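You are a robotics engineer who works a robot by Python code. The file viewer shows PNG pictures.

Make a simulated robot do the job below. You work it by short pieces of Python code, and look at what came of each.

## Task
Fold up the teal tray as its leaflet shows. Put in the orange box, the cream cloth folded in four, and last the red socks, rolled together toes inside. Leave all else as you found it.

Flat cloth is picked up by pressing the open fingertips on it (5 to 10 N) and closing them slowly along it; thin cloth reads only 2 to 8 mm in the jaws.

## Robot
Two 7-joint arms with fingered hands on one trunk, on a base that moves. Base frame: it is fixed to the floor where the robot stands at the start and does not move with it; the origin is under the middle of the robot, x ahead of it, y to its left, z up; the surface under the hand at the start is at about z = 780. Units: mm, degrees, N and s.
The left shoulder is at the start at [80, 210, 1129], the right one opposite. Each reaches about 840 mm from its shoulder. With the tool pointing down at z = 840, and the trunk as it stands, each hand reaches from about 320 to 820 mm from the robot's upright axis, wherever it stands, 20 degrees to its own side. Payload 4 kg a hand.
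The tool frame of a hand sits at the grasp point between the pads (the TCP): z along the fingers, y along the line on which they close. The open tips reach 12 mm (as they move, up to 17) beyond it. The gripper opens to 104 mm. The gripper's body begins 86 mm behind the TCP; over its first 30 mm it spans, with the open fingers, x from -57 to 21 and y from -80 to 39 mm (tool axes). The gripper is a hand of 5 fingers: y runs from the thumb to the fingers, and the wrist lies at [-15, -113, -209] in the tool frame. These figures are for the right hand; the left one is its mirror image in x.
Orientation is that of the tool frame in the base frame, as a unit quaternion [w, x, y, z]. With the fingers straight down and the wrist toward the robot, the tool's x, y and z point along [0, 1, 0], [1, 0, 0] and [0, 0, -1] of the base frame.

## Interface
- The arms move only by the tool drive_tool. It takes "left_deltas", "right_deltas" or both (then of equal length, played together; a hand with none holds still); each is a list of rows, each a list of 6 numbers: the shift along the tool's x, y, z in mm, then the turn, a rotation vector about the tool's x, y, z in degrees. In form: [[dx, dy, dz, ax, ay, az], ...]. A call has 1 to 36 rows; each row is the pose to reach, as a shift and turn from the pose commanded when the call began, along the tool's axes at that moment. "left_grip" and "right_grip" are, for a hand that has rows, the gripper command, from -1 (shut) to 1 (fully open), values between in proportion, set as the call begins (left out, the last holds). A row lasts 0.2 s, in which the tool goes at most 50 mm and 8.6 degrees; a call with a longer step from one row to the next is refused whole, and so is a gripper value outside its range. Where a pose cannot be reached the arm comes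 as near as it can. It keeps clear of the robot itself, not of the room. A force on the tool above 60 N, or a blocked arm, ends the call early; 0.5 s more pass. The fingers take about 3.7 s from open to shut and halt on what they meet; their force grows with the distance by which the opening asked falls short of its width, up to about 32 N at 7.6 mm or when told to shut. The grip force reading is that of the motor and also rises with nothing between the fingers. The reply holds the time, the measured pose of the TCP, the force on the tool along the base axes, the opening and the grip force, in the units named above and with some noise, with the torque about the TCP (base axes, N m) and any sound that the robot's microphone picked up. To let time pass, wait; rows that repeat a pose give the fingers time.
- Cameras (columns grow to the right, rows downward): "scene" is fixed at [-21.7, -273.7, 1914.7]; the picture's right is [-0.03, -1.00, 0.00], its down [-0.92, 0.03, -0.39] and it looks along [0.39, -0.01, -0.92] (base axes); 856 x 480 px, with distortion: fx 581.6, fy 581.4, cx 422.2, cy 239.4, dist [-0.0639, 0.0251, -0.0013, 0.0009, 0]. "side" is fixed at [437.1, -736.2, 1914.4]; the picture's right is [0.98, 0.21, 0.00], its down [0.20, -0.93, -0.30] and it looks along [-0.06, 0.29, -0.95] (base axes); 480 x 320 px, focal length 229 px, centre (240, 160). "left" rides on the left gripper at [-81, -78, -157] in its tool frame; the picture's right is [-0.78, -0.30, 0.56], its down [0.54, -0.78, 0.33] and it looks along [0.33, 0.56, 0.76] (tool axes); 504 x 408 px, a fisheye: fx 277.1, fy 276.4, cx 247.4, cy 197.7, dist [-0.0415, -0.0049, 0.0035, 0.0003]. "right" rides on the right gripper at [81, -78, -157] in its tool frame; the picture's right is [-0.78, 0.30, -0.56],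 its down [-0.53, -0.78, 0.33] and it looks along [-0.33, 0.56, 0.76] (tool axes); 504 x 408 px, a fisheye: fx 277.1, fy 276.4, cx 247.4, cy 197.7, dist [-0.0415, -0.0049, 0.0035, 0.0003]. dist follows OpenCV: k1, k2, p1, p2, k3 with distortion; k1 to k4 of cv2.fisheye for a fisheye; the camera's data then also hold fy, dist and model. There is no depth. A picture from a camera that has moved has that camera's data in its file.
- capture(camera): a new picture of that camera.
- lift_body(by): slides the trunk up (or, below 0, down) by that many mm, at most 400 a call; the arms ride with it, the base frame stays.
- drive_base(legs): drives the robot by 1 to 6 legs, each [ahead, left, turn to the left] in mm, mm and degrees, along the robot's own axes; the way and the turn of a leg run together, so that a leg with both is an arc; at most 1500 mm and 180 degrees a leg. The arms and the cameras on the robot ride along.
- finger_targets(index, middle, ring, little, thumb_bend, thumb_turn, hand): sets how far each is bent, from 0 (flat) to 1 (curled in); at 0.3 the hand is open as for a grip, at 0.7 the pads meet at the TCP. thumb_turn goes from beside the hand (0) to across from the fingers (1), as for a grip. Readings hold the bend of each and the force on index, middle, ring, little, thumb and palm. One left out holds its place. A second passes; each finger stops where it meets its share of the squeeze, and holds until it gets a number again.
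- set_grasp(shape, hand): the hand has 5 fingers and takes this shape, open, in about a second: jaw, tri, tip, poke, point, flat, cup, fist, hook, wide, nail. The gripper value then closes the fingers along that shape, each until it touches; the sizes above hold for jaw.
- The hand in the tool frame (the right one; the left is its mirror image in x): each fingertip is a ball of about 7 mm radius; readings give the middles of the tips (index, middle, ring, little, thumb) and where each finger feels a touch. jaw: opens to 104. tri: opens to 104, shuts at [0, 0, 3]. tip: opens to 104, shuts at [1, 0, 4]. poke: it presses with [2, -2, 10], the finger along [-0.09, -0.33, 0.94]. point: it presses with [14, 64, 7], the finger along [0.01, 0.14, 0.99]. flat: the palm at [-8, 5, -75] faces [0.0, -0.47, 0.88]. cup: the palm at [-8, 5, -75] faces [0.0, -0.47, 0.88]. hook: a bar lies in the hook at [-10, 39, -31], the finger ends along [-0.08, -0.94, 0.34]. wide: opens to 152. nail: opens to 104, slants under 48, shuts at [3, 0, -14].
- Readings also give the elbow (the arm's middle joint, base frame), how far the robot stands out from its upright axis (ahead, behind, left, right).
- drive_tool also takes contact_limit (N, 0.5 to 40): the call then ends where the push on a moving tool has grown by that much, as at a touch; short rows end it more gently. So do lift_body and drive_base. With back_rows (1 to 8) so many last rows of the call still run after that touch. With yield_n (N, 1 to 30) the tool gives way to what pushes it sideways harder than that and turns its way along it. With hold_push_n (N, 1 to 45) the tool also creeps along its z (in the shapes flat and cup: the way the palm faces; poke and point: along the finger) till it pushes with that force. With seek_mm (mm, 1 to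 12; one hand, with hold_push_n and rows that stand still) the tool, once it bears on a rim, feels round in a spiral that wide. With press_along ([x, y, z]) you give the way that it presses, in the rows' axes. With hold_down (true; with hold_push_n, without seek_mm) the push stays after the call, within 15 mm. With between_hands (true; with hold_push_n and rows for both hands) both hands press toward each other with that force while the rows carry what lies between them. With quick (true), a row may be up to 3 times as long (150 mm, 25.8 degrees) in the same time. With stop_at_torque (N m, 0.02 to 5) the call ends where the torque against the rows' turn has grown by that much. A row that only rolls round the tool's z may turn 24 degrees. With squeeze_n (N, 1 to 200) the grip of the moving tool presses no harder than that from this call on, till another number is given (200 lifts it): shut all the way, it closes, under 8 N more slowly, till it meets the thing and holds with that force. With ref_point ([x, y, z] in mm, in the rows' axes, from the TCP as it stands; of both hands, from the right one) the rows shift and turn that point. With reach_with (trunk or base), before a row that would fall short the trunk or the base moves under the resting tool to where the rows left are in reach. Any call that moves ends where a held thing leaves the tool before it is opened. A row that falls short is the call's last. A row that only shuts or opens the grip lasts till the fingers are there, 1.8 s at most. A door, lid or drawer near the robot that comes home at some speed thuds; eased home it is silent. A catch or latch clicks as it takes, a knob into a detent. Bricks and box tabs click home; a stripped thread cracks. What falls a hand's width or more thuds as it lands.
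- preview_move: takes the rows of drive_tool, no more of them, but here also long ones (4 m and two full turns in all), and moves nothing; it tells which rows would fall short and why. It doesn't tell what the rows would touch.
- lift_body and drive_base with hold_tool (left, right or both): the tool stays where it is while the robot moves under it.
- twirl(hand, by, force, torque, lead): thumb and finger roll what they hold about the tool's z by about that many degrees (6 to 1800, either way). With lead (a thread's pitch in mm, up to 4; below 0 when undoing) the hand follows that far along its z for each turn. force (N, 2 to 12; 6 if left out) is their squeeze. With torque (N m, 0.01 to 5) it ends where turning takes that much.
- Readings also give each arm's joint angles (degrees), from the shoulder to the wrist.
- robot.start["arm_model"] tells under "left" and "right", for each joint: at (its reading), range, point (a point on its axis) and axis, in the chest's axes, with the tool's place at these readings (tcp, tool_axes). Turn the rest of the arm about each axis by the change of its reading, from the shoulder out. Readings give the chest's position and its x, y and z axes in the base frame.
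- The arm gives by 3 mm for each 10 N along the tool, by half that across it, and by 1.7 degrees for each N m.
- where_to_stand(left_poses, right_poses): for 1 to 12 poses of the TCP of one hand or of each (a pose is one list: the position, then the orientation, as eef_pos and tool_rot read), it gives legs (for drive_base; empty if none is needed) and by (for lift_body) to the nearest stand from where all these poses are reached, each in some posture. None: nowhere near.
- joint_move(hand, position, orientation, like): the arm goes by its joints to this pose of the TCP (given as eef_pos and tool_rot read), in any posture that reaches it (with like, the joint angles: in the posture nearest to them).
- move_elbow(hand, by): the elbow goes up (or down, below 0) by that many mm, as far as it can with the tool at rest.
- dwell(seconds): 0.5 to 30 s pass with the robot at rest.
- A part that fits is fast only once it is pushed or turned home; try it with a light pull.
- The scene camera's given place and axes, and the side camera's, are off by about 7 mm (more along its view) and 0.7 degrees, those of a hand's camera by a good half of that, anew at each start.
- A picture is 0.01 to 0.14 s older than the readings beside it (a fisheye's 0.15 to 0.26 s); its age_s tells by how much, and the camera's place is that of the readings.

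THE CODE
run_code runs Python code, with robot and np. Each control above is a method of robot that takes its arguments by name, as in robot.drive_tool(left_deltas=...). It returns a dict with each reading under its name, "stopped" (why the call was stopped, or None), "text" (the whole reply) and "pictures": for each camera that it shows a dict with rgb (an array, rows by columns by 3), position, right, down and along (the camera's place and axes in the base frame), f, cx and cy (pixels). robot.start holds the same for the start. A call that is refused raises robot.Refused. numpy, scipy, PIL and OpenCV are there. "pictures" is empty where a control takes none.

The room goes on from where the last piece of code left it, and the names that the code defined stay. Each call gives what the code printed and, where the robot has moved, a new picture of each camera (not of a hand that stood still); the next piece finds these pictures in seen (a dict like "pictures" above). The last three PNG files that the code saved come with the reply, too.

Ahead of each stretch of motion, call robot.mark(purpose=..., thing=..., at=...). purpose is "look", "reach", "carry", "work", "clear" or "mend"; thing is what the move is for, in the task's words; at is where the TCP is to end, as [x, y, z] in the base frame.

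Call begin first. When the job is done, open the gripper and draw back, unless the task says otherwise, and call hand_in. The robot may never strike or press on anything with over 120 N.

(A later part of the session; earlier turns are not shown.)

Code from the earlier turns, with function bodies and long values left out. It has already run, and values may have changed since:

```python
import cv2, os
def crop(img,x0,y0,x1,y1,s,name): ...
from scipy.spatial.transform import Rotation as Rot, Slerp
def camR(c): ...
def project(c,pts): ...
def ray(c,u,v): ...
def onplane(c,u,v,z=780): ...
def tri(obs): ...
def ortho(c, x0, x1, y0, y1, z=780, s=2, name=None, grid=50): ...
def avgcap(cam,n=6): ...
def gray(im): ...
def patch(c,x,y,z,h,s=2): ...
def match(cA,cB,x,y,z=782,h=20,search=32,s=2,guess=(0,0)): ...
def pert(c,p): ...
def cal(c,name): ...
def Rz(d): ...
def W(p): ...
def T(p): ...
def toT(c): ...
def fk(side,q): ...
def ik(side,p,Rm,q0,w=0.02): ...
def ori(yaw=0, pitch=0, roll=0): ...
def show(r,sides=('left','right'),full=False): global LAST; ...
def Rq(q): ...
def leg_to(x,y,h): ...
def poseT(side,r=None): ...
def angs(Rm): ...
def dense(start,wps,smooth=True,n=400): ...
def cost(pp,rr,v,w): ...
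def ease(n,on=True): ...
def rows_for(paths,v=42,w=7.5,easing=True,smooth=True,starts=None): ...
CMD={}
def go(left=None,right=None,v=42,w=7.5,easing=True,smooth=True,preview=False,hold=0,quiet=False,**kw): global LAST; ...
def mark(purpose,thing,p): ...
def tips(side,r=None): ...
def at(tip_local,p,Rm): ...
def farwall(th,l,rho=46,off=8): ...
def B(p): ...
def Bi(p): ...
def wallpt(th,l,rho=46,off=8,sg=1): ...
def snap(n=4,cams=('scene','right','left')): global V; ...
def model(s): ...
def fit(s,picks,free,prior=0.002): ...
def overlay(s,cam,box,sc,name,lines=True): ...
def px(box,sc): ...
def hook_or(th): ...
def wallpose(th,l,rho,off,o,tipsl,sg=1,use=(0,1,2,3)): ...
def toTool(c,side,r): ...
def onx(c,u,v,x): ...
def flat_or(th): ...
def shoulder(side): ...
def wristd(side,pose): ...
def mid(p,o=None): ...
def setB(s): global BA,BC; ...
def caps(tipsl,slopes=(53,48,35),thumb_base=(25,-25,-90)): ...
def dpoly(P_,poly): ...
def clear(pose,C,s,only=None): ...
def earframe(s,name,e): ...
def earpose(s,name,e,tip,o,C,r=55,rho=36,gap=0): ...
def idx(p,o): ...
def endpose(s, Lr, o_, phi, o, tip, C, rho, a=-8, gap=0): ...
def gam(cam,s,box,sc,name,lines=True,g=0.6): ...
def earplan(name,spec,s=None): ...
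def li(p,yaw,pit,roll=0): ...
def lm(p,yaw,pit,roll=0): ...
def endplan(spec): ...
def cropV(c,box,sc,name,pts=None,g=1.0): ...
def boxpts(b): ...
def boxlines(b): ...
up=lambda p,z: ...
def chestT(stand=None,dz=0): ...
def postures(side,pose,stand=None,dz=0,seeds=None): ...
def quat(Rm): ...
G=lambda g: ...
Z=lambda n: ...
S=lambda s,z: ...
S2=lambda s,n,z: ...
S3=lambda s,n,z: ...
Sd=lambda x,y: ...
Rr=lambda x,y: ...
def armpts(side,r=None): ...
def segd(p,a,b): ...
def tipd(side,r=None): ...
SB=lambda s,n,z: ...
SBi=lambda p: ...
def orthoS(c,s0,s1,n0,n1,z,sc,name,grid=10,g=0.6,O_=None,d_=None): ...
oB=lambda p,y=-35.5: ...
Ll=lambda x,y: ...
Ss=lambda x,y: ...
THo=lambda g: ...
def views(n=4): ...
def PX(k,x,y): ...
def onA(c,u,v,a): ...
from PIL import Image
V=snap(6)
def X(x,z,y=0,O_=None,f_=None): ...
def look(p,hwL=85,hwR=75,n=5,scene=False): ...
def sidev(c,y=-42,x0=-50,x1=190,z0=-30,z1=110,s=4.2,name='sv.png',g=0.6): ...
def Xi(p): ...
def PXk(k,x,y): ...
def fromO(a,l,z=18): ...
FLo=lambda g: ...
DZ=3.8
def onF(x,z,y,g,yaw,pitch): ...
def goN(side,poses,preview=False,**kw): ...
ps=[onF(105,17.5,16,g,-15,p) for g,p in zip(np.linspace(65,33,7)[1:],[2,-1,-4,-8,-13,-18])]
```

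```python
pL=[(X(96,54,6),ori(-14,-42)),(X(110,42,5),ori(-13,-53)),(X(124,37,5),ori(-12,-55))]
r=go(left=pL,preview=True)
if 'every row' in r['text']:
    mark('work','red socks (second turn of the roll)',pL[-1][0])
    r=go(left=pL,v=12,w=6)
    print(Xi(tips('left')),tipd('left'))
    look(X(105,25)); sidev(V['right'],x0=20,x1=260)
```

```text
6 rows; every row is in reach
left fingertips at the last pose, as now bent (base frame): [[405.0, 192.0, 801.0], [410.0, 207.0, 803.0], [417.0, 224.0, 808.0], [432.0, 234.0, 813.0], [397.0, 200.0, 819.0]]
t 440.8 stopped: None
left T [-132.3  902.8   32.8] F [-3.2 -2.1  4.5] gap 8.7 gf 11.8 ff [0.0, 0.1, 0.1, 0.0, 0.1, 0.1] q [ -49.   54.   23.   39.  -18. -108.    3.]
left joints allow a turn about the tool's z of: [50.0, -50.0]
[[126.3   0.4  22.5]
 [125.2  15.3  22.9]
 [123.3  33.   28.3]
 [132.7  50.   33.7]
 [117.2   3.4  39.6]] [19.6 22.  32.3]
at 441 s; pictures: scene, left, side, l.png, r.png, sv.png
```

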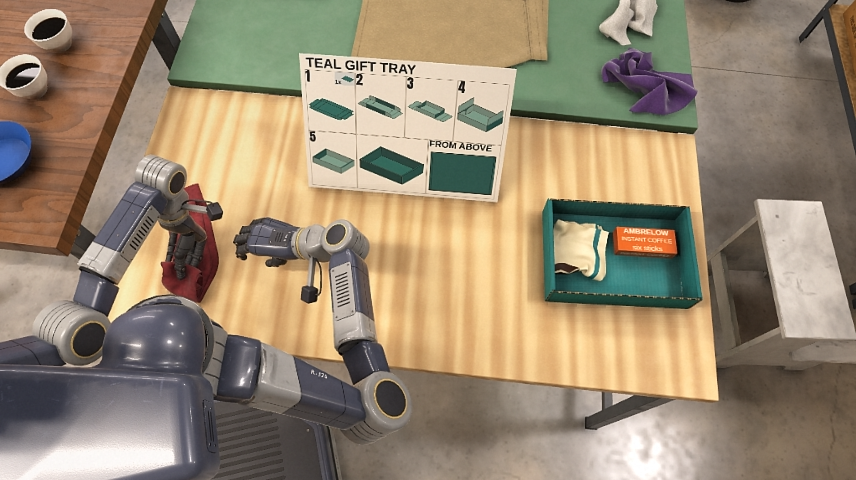

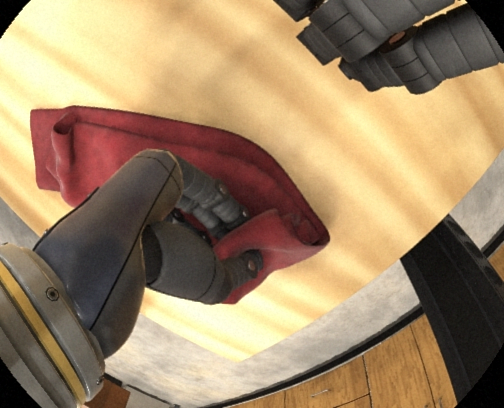

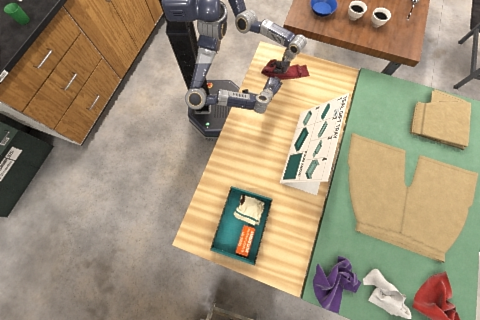

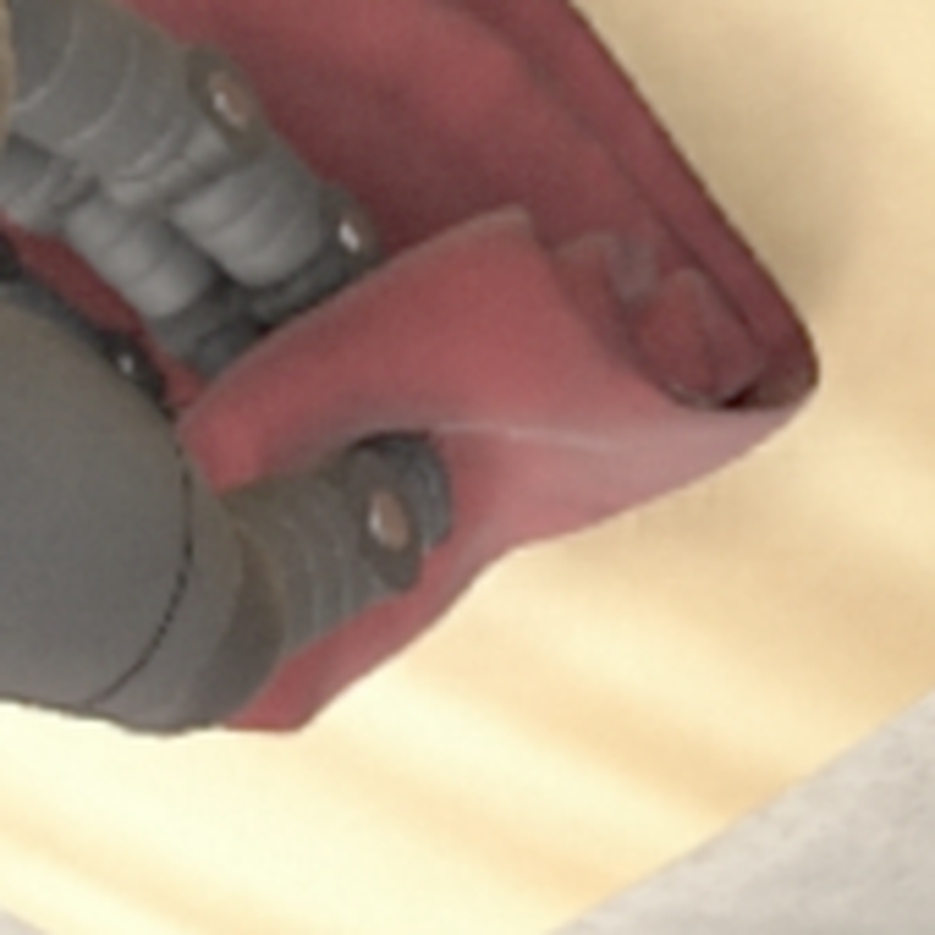

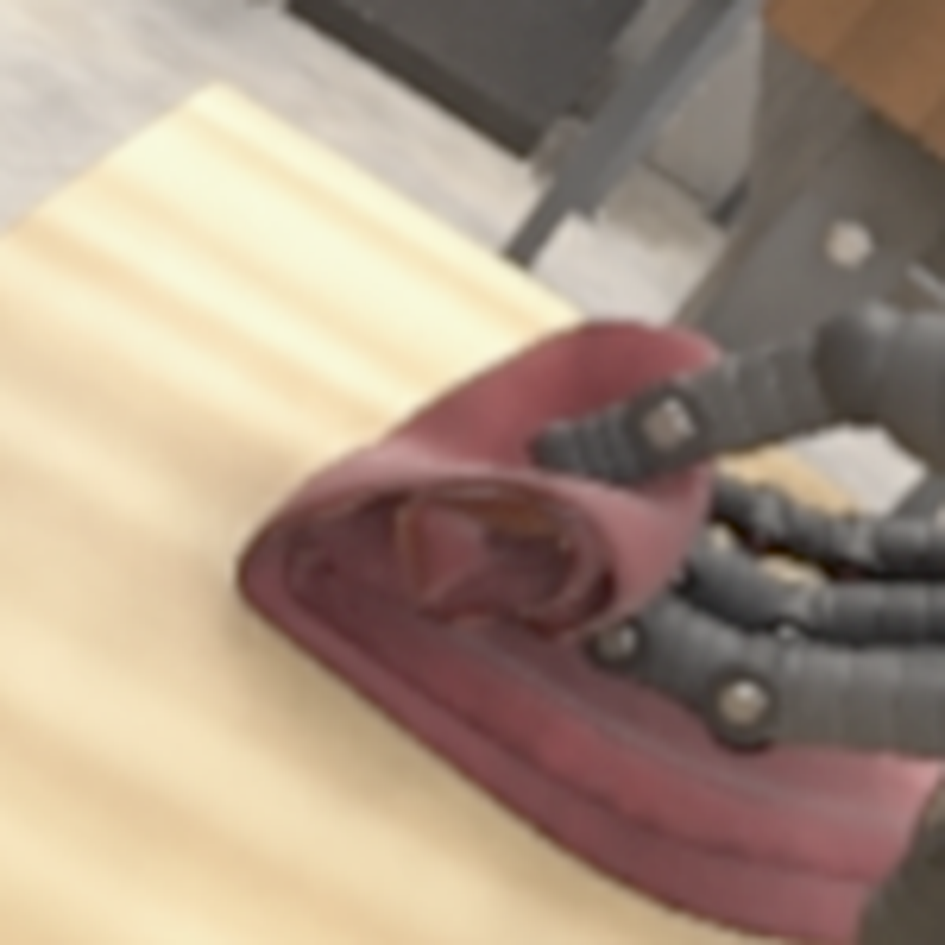

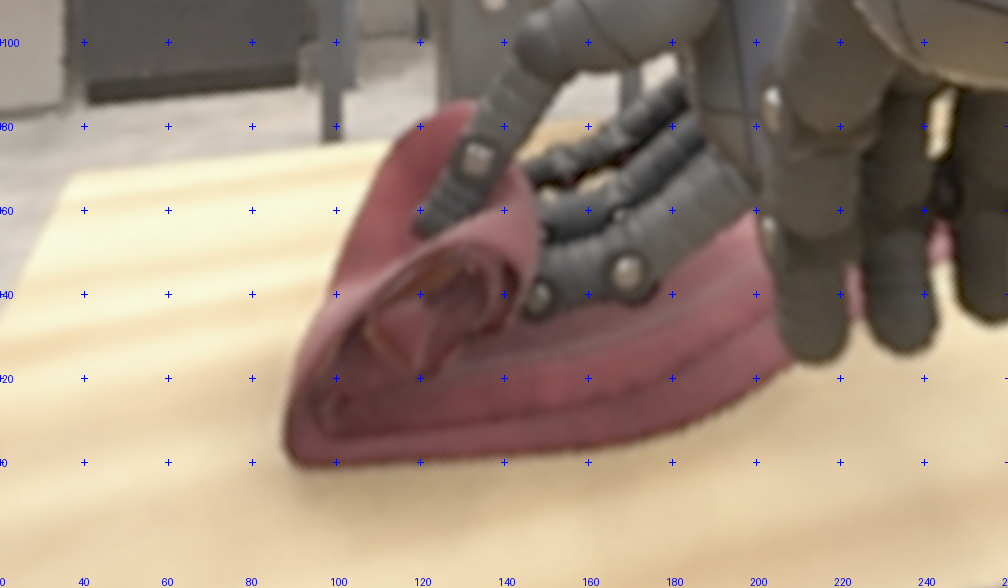

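```python
print(np.round(V['left']['position']), np.round(tips('right')), np.round(armpts('right')[-3:]))
mark('clear','red socks',X(145,42,5))
r=go(left=[(X(130,41,5),ori(-12,-53)),(X(146,42,6),ori(-12,-48))],v=4.5,left_grip=G(22))
print(Xi(tips('left')),tipd('left'))
look(X(115,25)); sidev(V['right'],x0=20,x1=260,y=-46)
```

```text
[-69. 804. 184.] [[-94. 774.  66.]
 [-76. 772.  66.]
 [-60. 769.  69.]
 [-46. 764.  81.]
 [-92. 727.  43.]] [[-288.  499.  228.]
 [ -95.  553.  193.]
 [ -89.  616.  162.]]
t 443.0 stopped: None
left T [-111.   895.9   36.8] F [-0.9 -0.6  5.5] gap 22.9 gf 0.0 ff [0.0, 0.1, 0.0, 0.0, 0.1, 0.1] q [ -50.   53.   23.   43.  -18. -105.    3.]
left joints allow a turn about the tool's z of: [60.0, -50.0]
[[155.8   1.   20.6]
 [153.5  17.9  20.3]
 [155.5  35.   22.8]
 [162.7  51.1  29.2]
 [131.7   4.   48.3]] [36.8 38.1 46.7]
at 443 s; pictures: scene, left, side, l.png, r.png, sv.png
```

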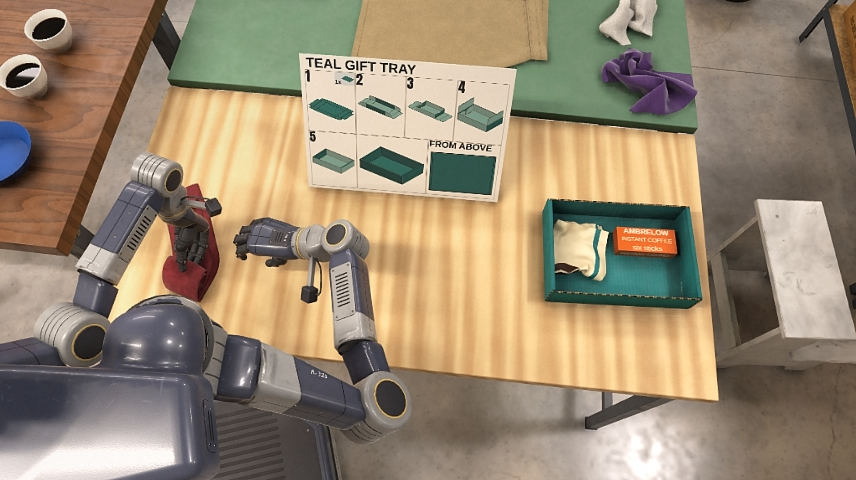

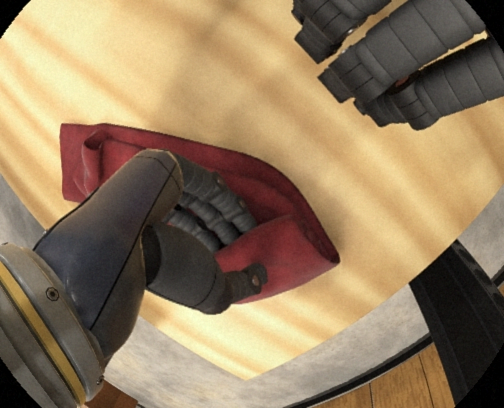

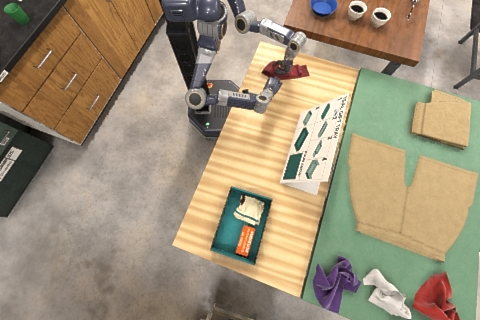

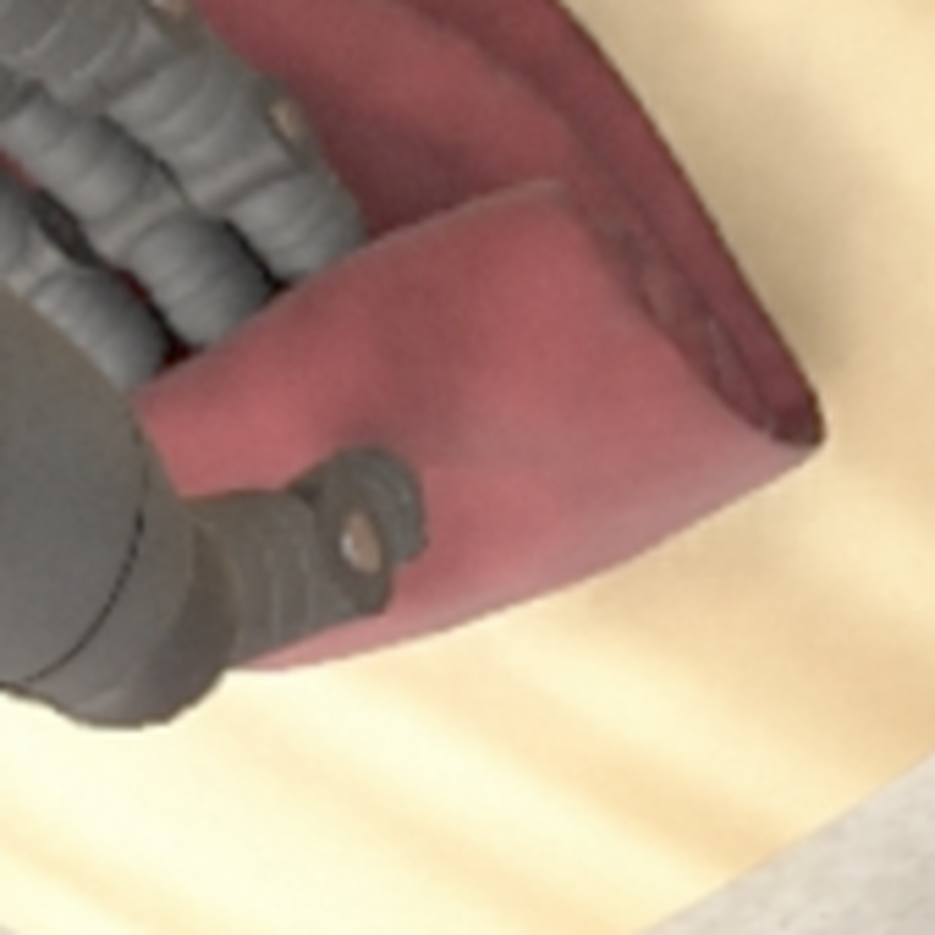

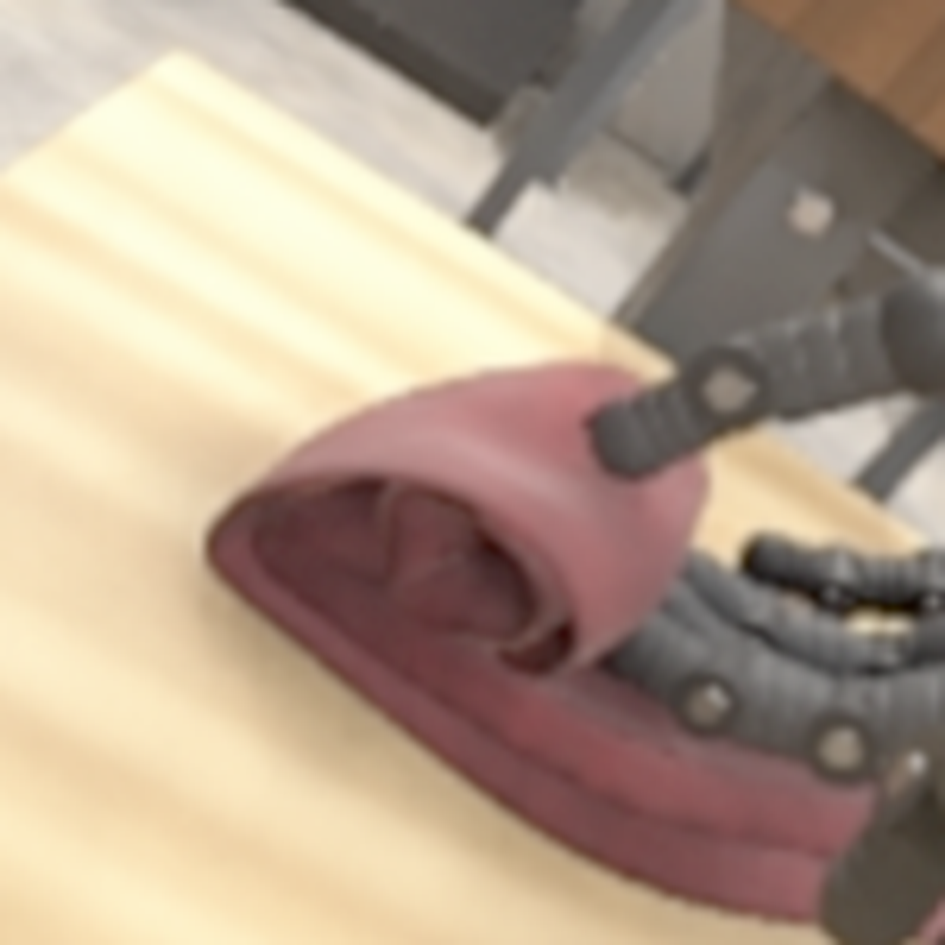

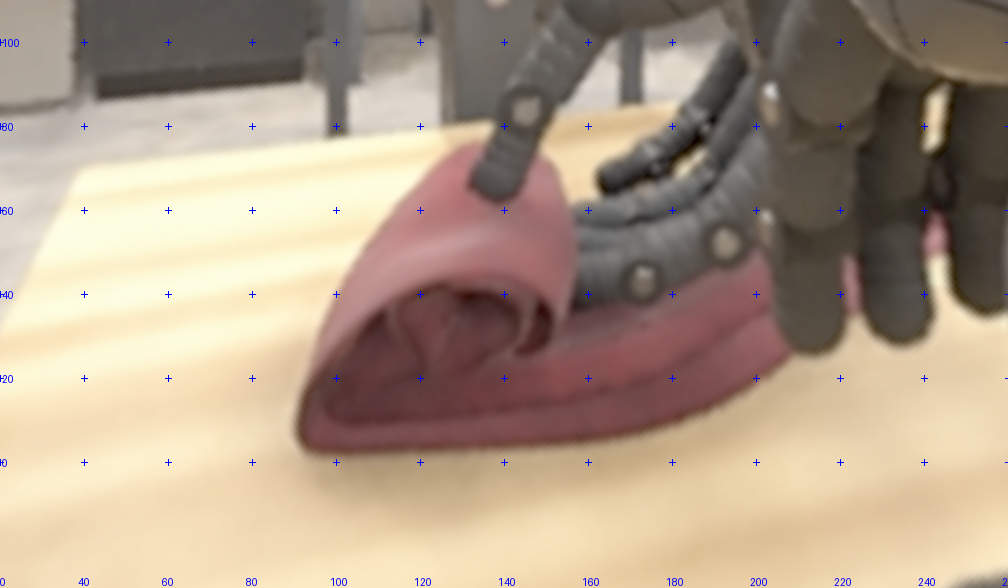

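```python
mark('reach','roll of the red socks',X(122,66,8))
pL=[(X(156,52,6),ori(-12,-44)),(X(150,70,7),ori(-11,-26)),(X(122,70,8),ori(-9,2))]
r=go(left=pL,left_grip=G(72))
print(Xi(tips('left')))
look(X(120,20)); sidev(V['right'],x0=20,x1=260,y=-46)
ortho(V['left'],-220,0,820,1000,z=20,s=4.5,name='o.png',grid=25)
ortho(V['scene'],-220,120,820,1040,z=8,s=3,name='o2.png',grid=50)
```

```text
t 445.3 stopped: None
left T [-132.6  904.8   65.8] F [-0.5  1.2  0.9] gap 69.8 gf 0.0 ff [0.1, 0.0, 0.1, 0.0, 0.1, 0.0] q [-68.  13.  21. 104. -16. -79.  14.]
left joints allow a turn about the tool's z of: [220.0, -170.0]
[[165.1   9.4  62.6]
 [163.1  26.1  62.1]
 [160.3  41.9  66.3]
 [159.3  57.6  81.1]
 [ 79.3  -0.4  61.7]]
at 445 s; pictures: scene, left, side, sv.png, o.png, o2.png
```

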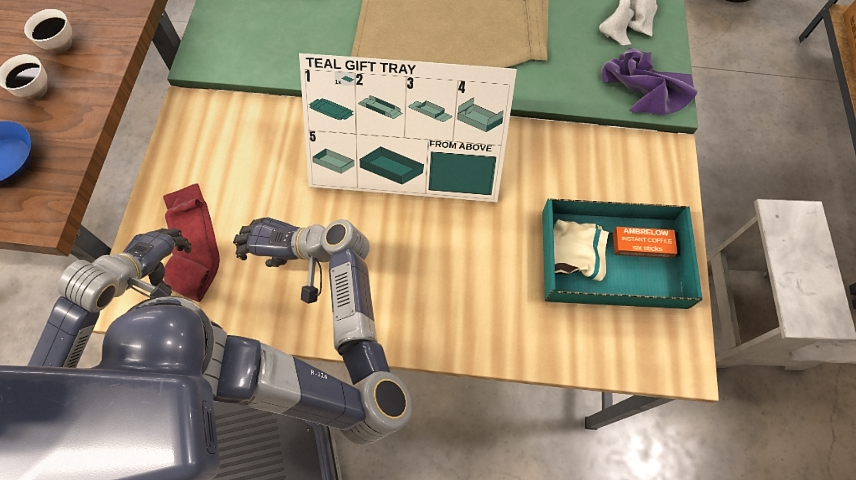

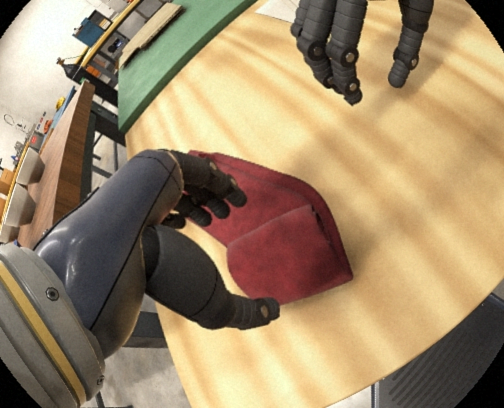

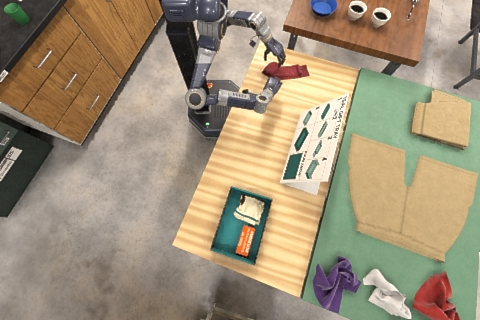

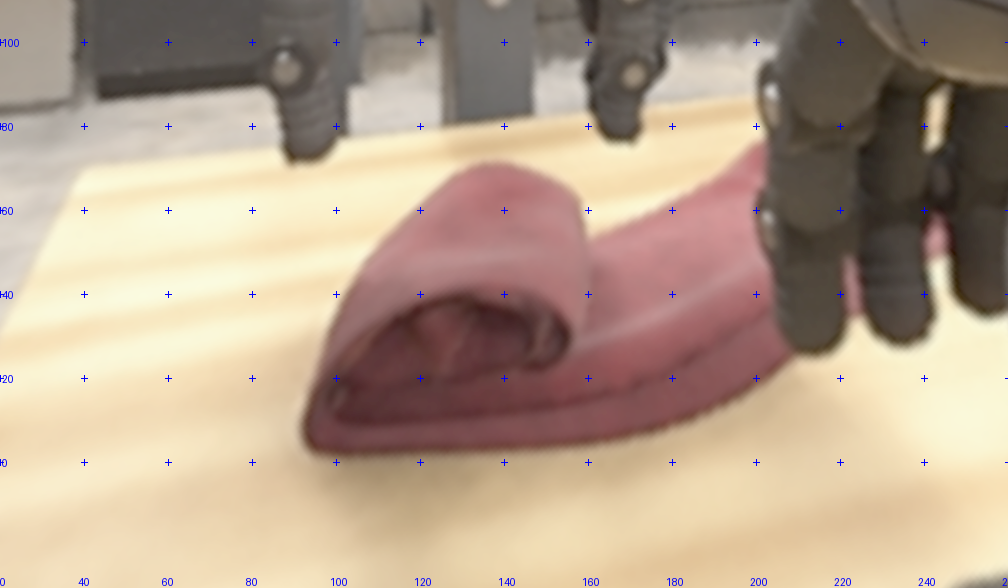

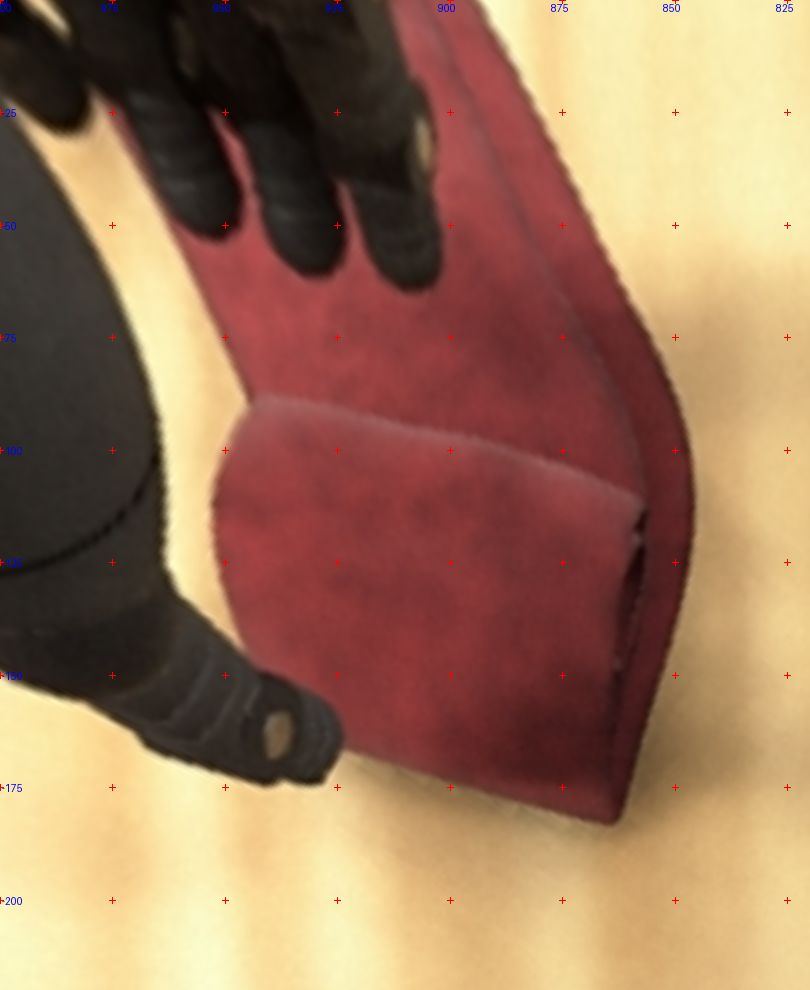

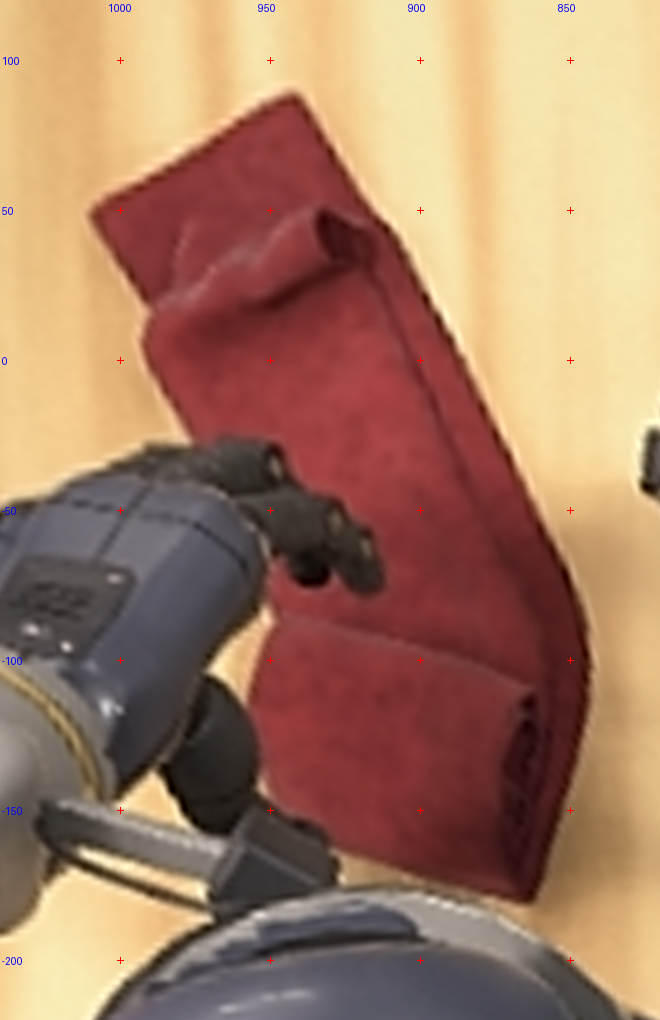

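```python
snap(24)
def enh(c,p,hw,name,g=0.8,ch=0):
    u,v=project(c,np.array(p,float)[None])[0]; x0=int(u-hw);y0=int(v-hw)
    a=c['rgb'][y0:y0+2*hw,x0:x0+2*hw].astype(np.float32)
    sc=940//(2*hw); a=cv2.resize(a,None,fx=sc,fy=sc,interpolation=cv2.INTER_CUBIC)
    a=a+1.2*(a-cv2.GaussianBlur(a,(0,0),sc*1.3))
    y=a[...,0]; lo,hi=np.percentile(y,0.5),np.percentile(y[a[...,1]<0.6*a[...,0]],99)
    Image.fromarray((255*np.clip((y-lo)/(hi-lo),0,1)**g).astype(np.uint8)).save(name); return x0,y0,sc
print(enh(V['right'],X(122,20,-35),48,'r.png'))
print(enh(V['scene'],(35,960,8),30,'s.png'))
```

```text
(125, 115, 9)
(152, 173, 15)
at 445 s; pictures: r.png, s.png
```

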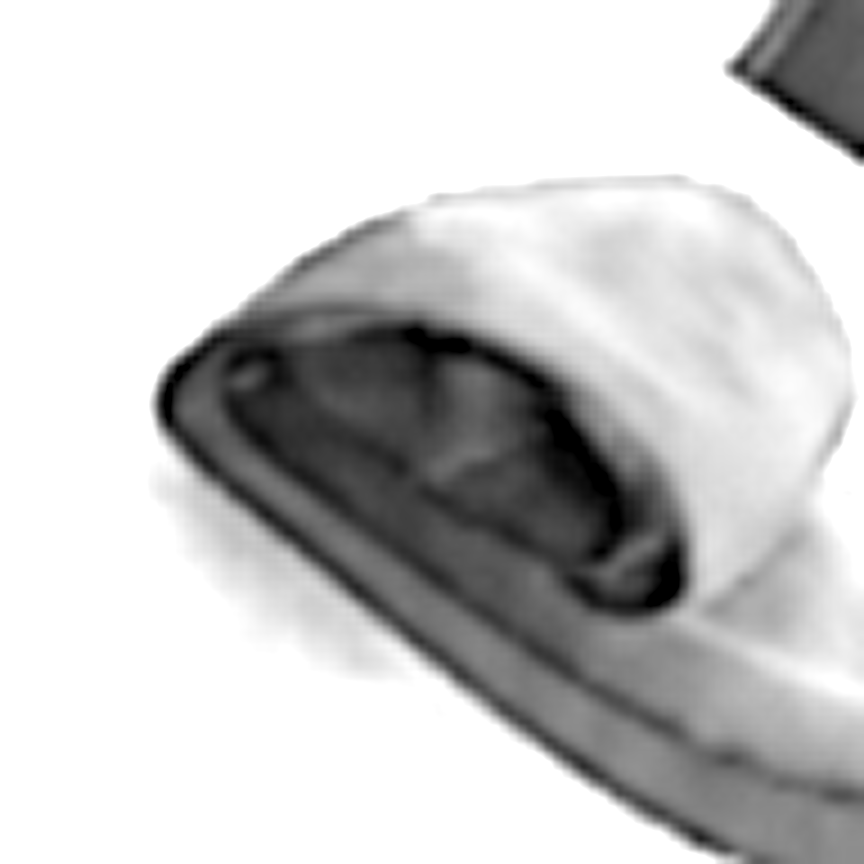

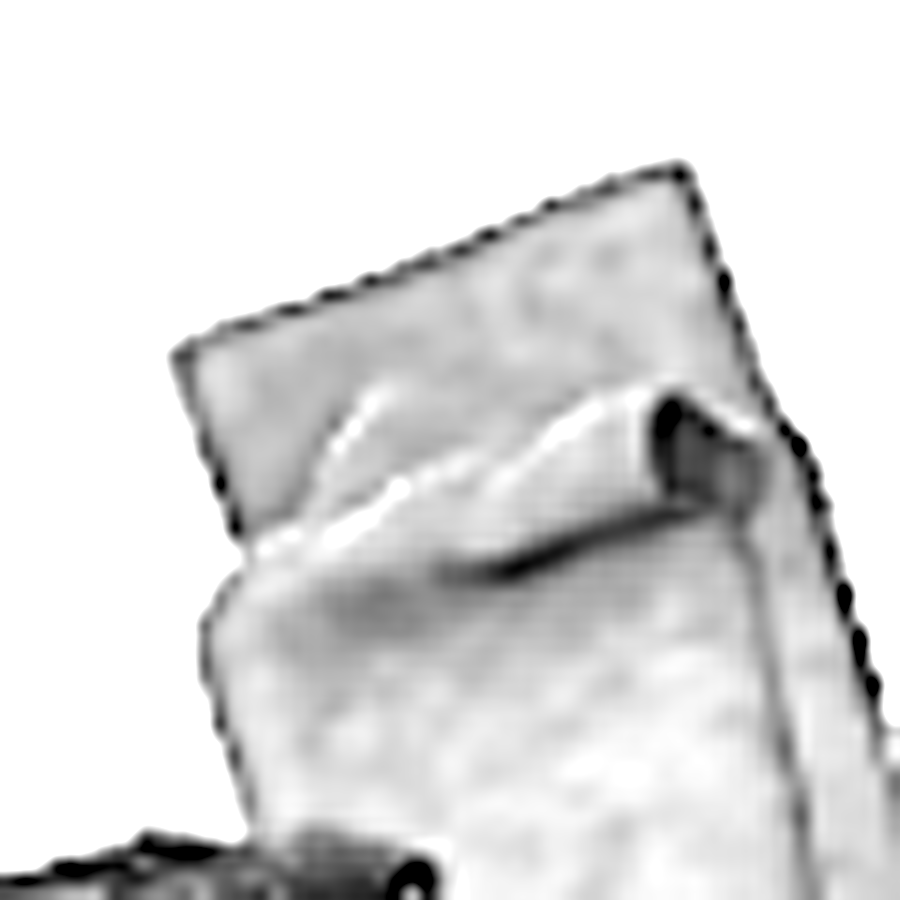

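```python
O=np.array([-135.,903.]); fd=-15.
def onT(x,z,y,g,yaw,pitch): return at(THo(g),X(x,z+DZ,y),ori(yaw,pitch))
mark('work','roll of the red socks (tighten the core)',X(-8,28,2))
pL=[onT(10,56,1,52,-13,-6),onT(30,44,1,42,-15,-11),onT(27,32,1,42,-15,-12)]
r=go(left=pL,v=20,left_grip=G(44))
print(Xi(tips('left')))
r=go(left=[onT(0,33,1,42,-15,-13),onT(-28,33,1,42,-15,-13)],v=9)
print(Xi(tips('left')))
look(X(-15,20)); sidev(V['right'],x0=-120,x1=120,y=-38)
```

```text
t 447.0 stopped: None
left T [-80.8 889.   28.3] F [-1.1  0.2  3.1] gap 43.9 gf 0.0 ff [0.0, 0.1, 0.1, 0.0, 0.1, 0.1] q [-59.  30.  22.  79. -12. -82.   1.]
left joints allow a turn about the tool's z of: [110.0, -100.0]
[[83.3 -5.1 17.7]
 [83.6 11.5 18.7]
 [84.3 28.7 20.9]
 [90.5 42.1 33.5]
 [26.1  0.4 31.8]]
t 449.0 stopped: None
left T [-134.2  903.2   28.2] F [ 1.2 -0.8  4.1] gap 43.9 gf 0.0 ff [0.0, 0.1, 0.1, 0.1, 0.1, 0.0] q [-62.  21.  22.  91. -10. -87.   4.]
left joints allow a turn about the tool's z of: [140.0, -130.0]
[[ 27.8  -5.2  17.1]
 [ 28.1  11.4  18.1]
 [ 28.9  28.6  20.3]
 [ 35.2  42.1  32.6]
 [-29.2   0.3  32.2]]
at 449 s; pictures: scene, left, side, l.png, r.png, sv.png
```

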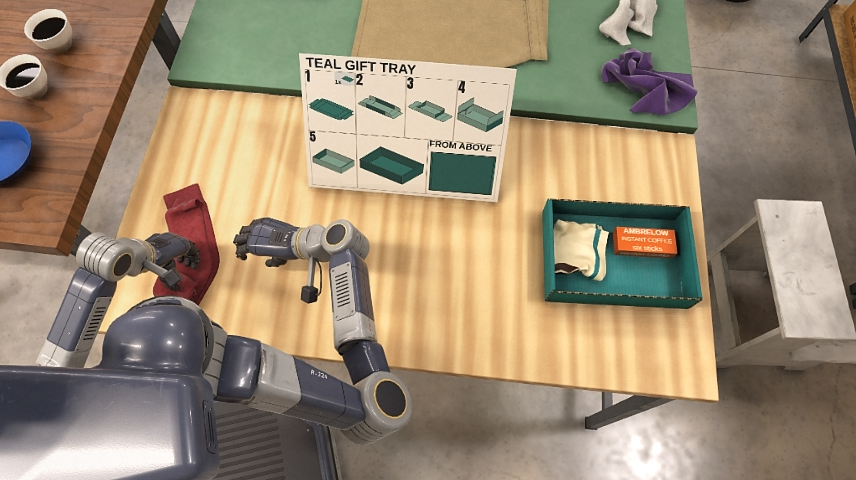

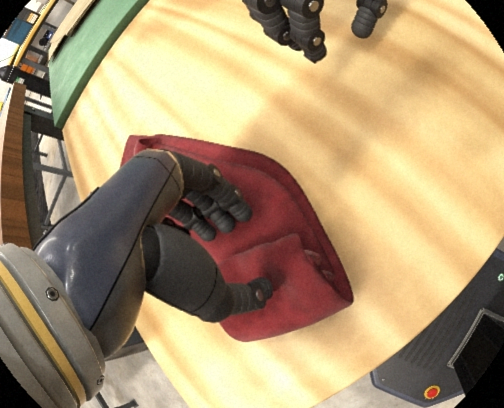

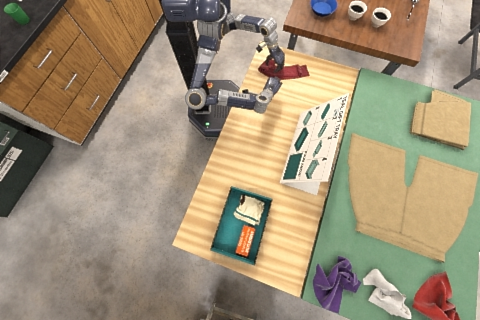

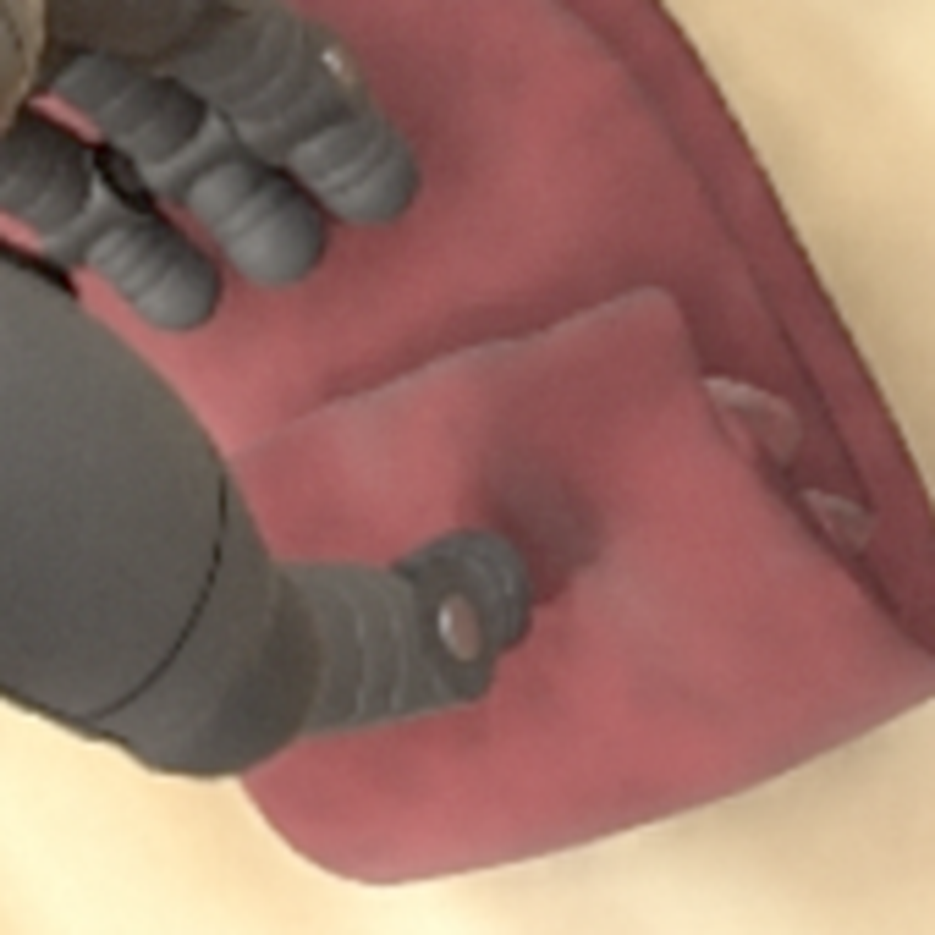

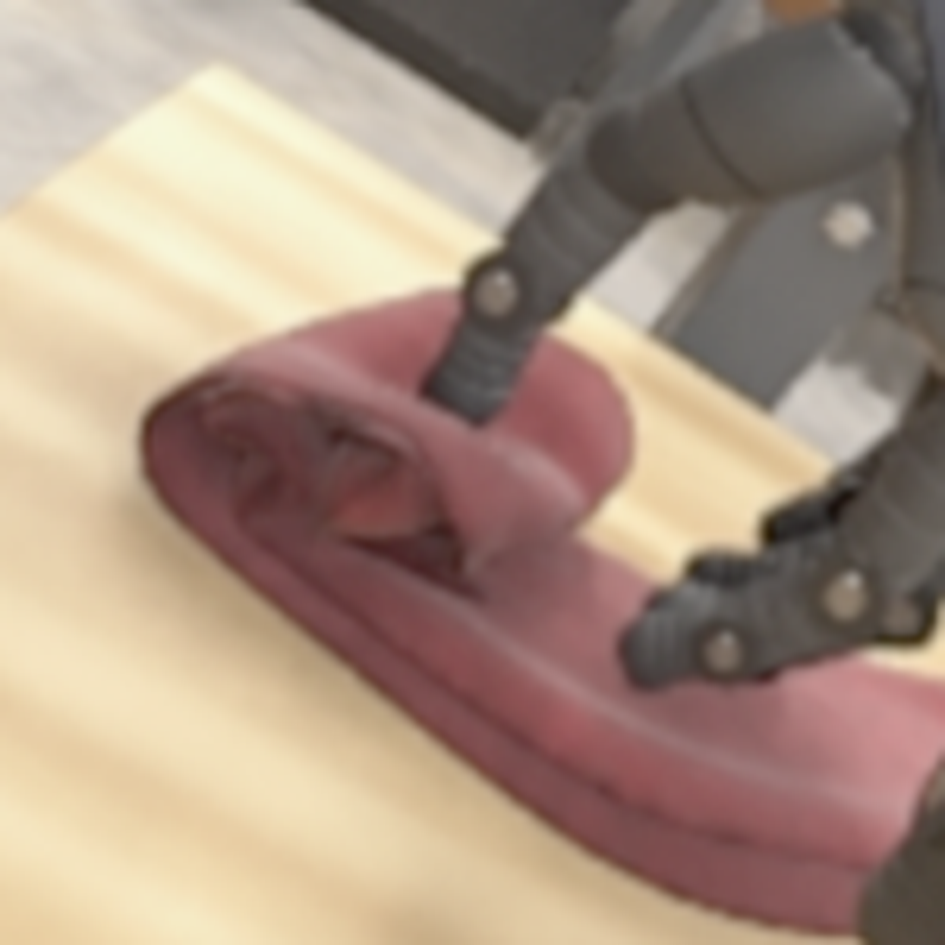

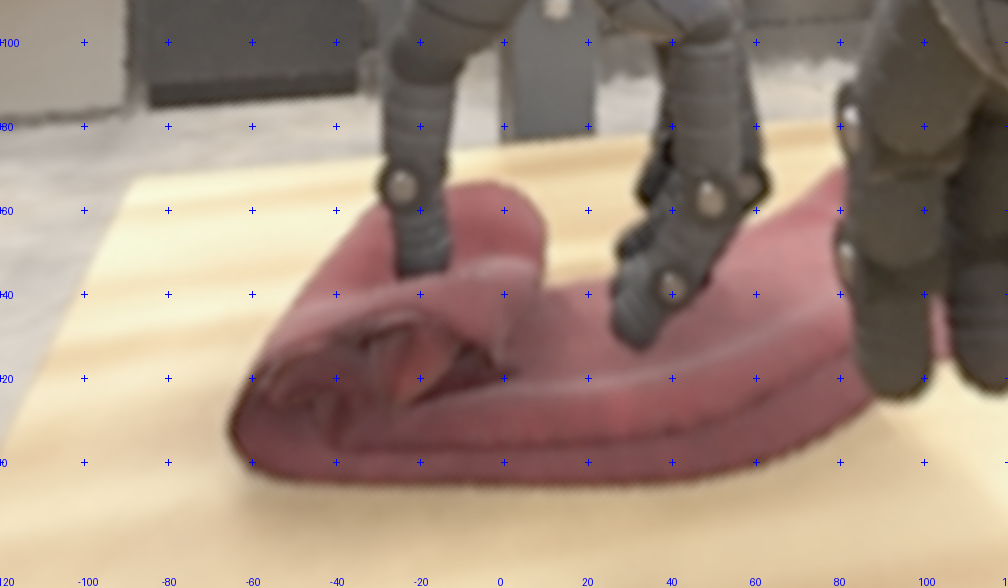

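```python
mark('work','roll of the red socks (tighten the core)',X(-14,22,2))
ps=[onT(x,z,1,g,-15,p) for g,x,z,p in zip([37,31,26,20,15,10,6,6,6],[-28,-28,-28,-28,-27,-25,-24,-24,-24],[30,27,24,23,22,22,22,22,22],[-11,-9,-7,-6,-6,-6,-6,-6,-6])]
r=goN('left',ps+[ps[-1]]*2,left_grip=-1,squeeze_n=12)
print(Xi(tips('left')),tipd('left'))
look(X(-20,20)); sidev(V['right'],x0=-120,x1=120,y=-38)
```

```text
t 451.4 stopped: None
left T [-147.4  906.8   23.9] F [ 0.  -1.5  3.1] gap 0.0 gf 11.7 ff [0.1, 0.0, 0.0, 0.0, 0.1, 0.1] q [-65.  13.  21.  98.  -9. -80.   7.]
left joints allow a turn about the tool's z of: [200.0, -170.0]
[[ -9.7  -4.7  19. ]
 [ -9.4  11.5  18.6]
 [-12.1  27.6  24.6]
 [ -9.8  43.5  35.5]
 [-24.2   0.4  20.9]] [15.5 18.7 30. ]
at 452 s; pictures: scene, left, side, l.png, r.png, sv.png
```

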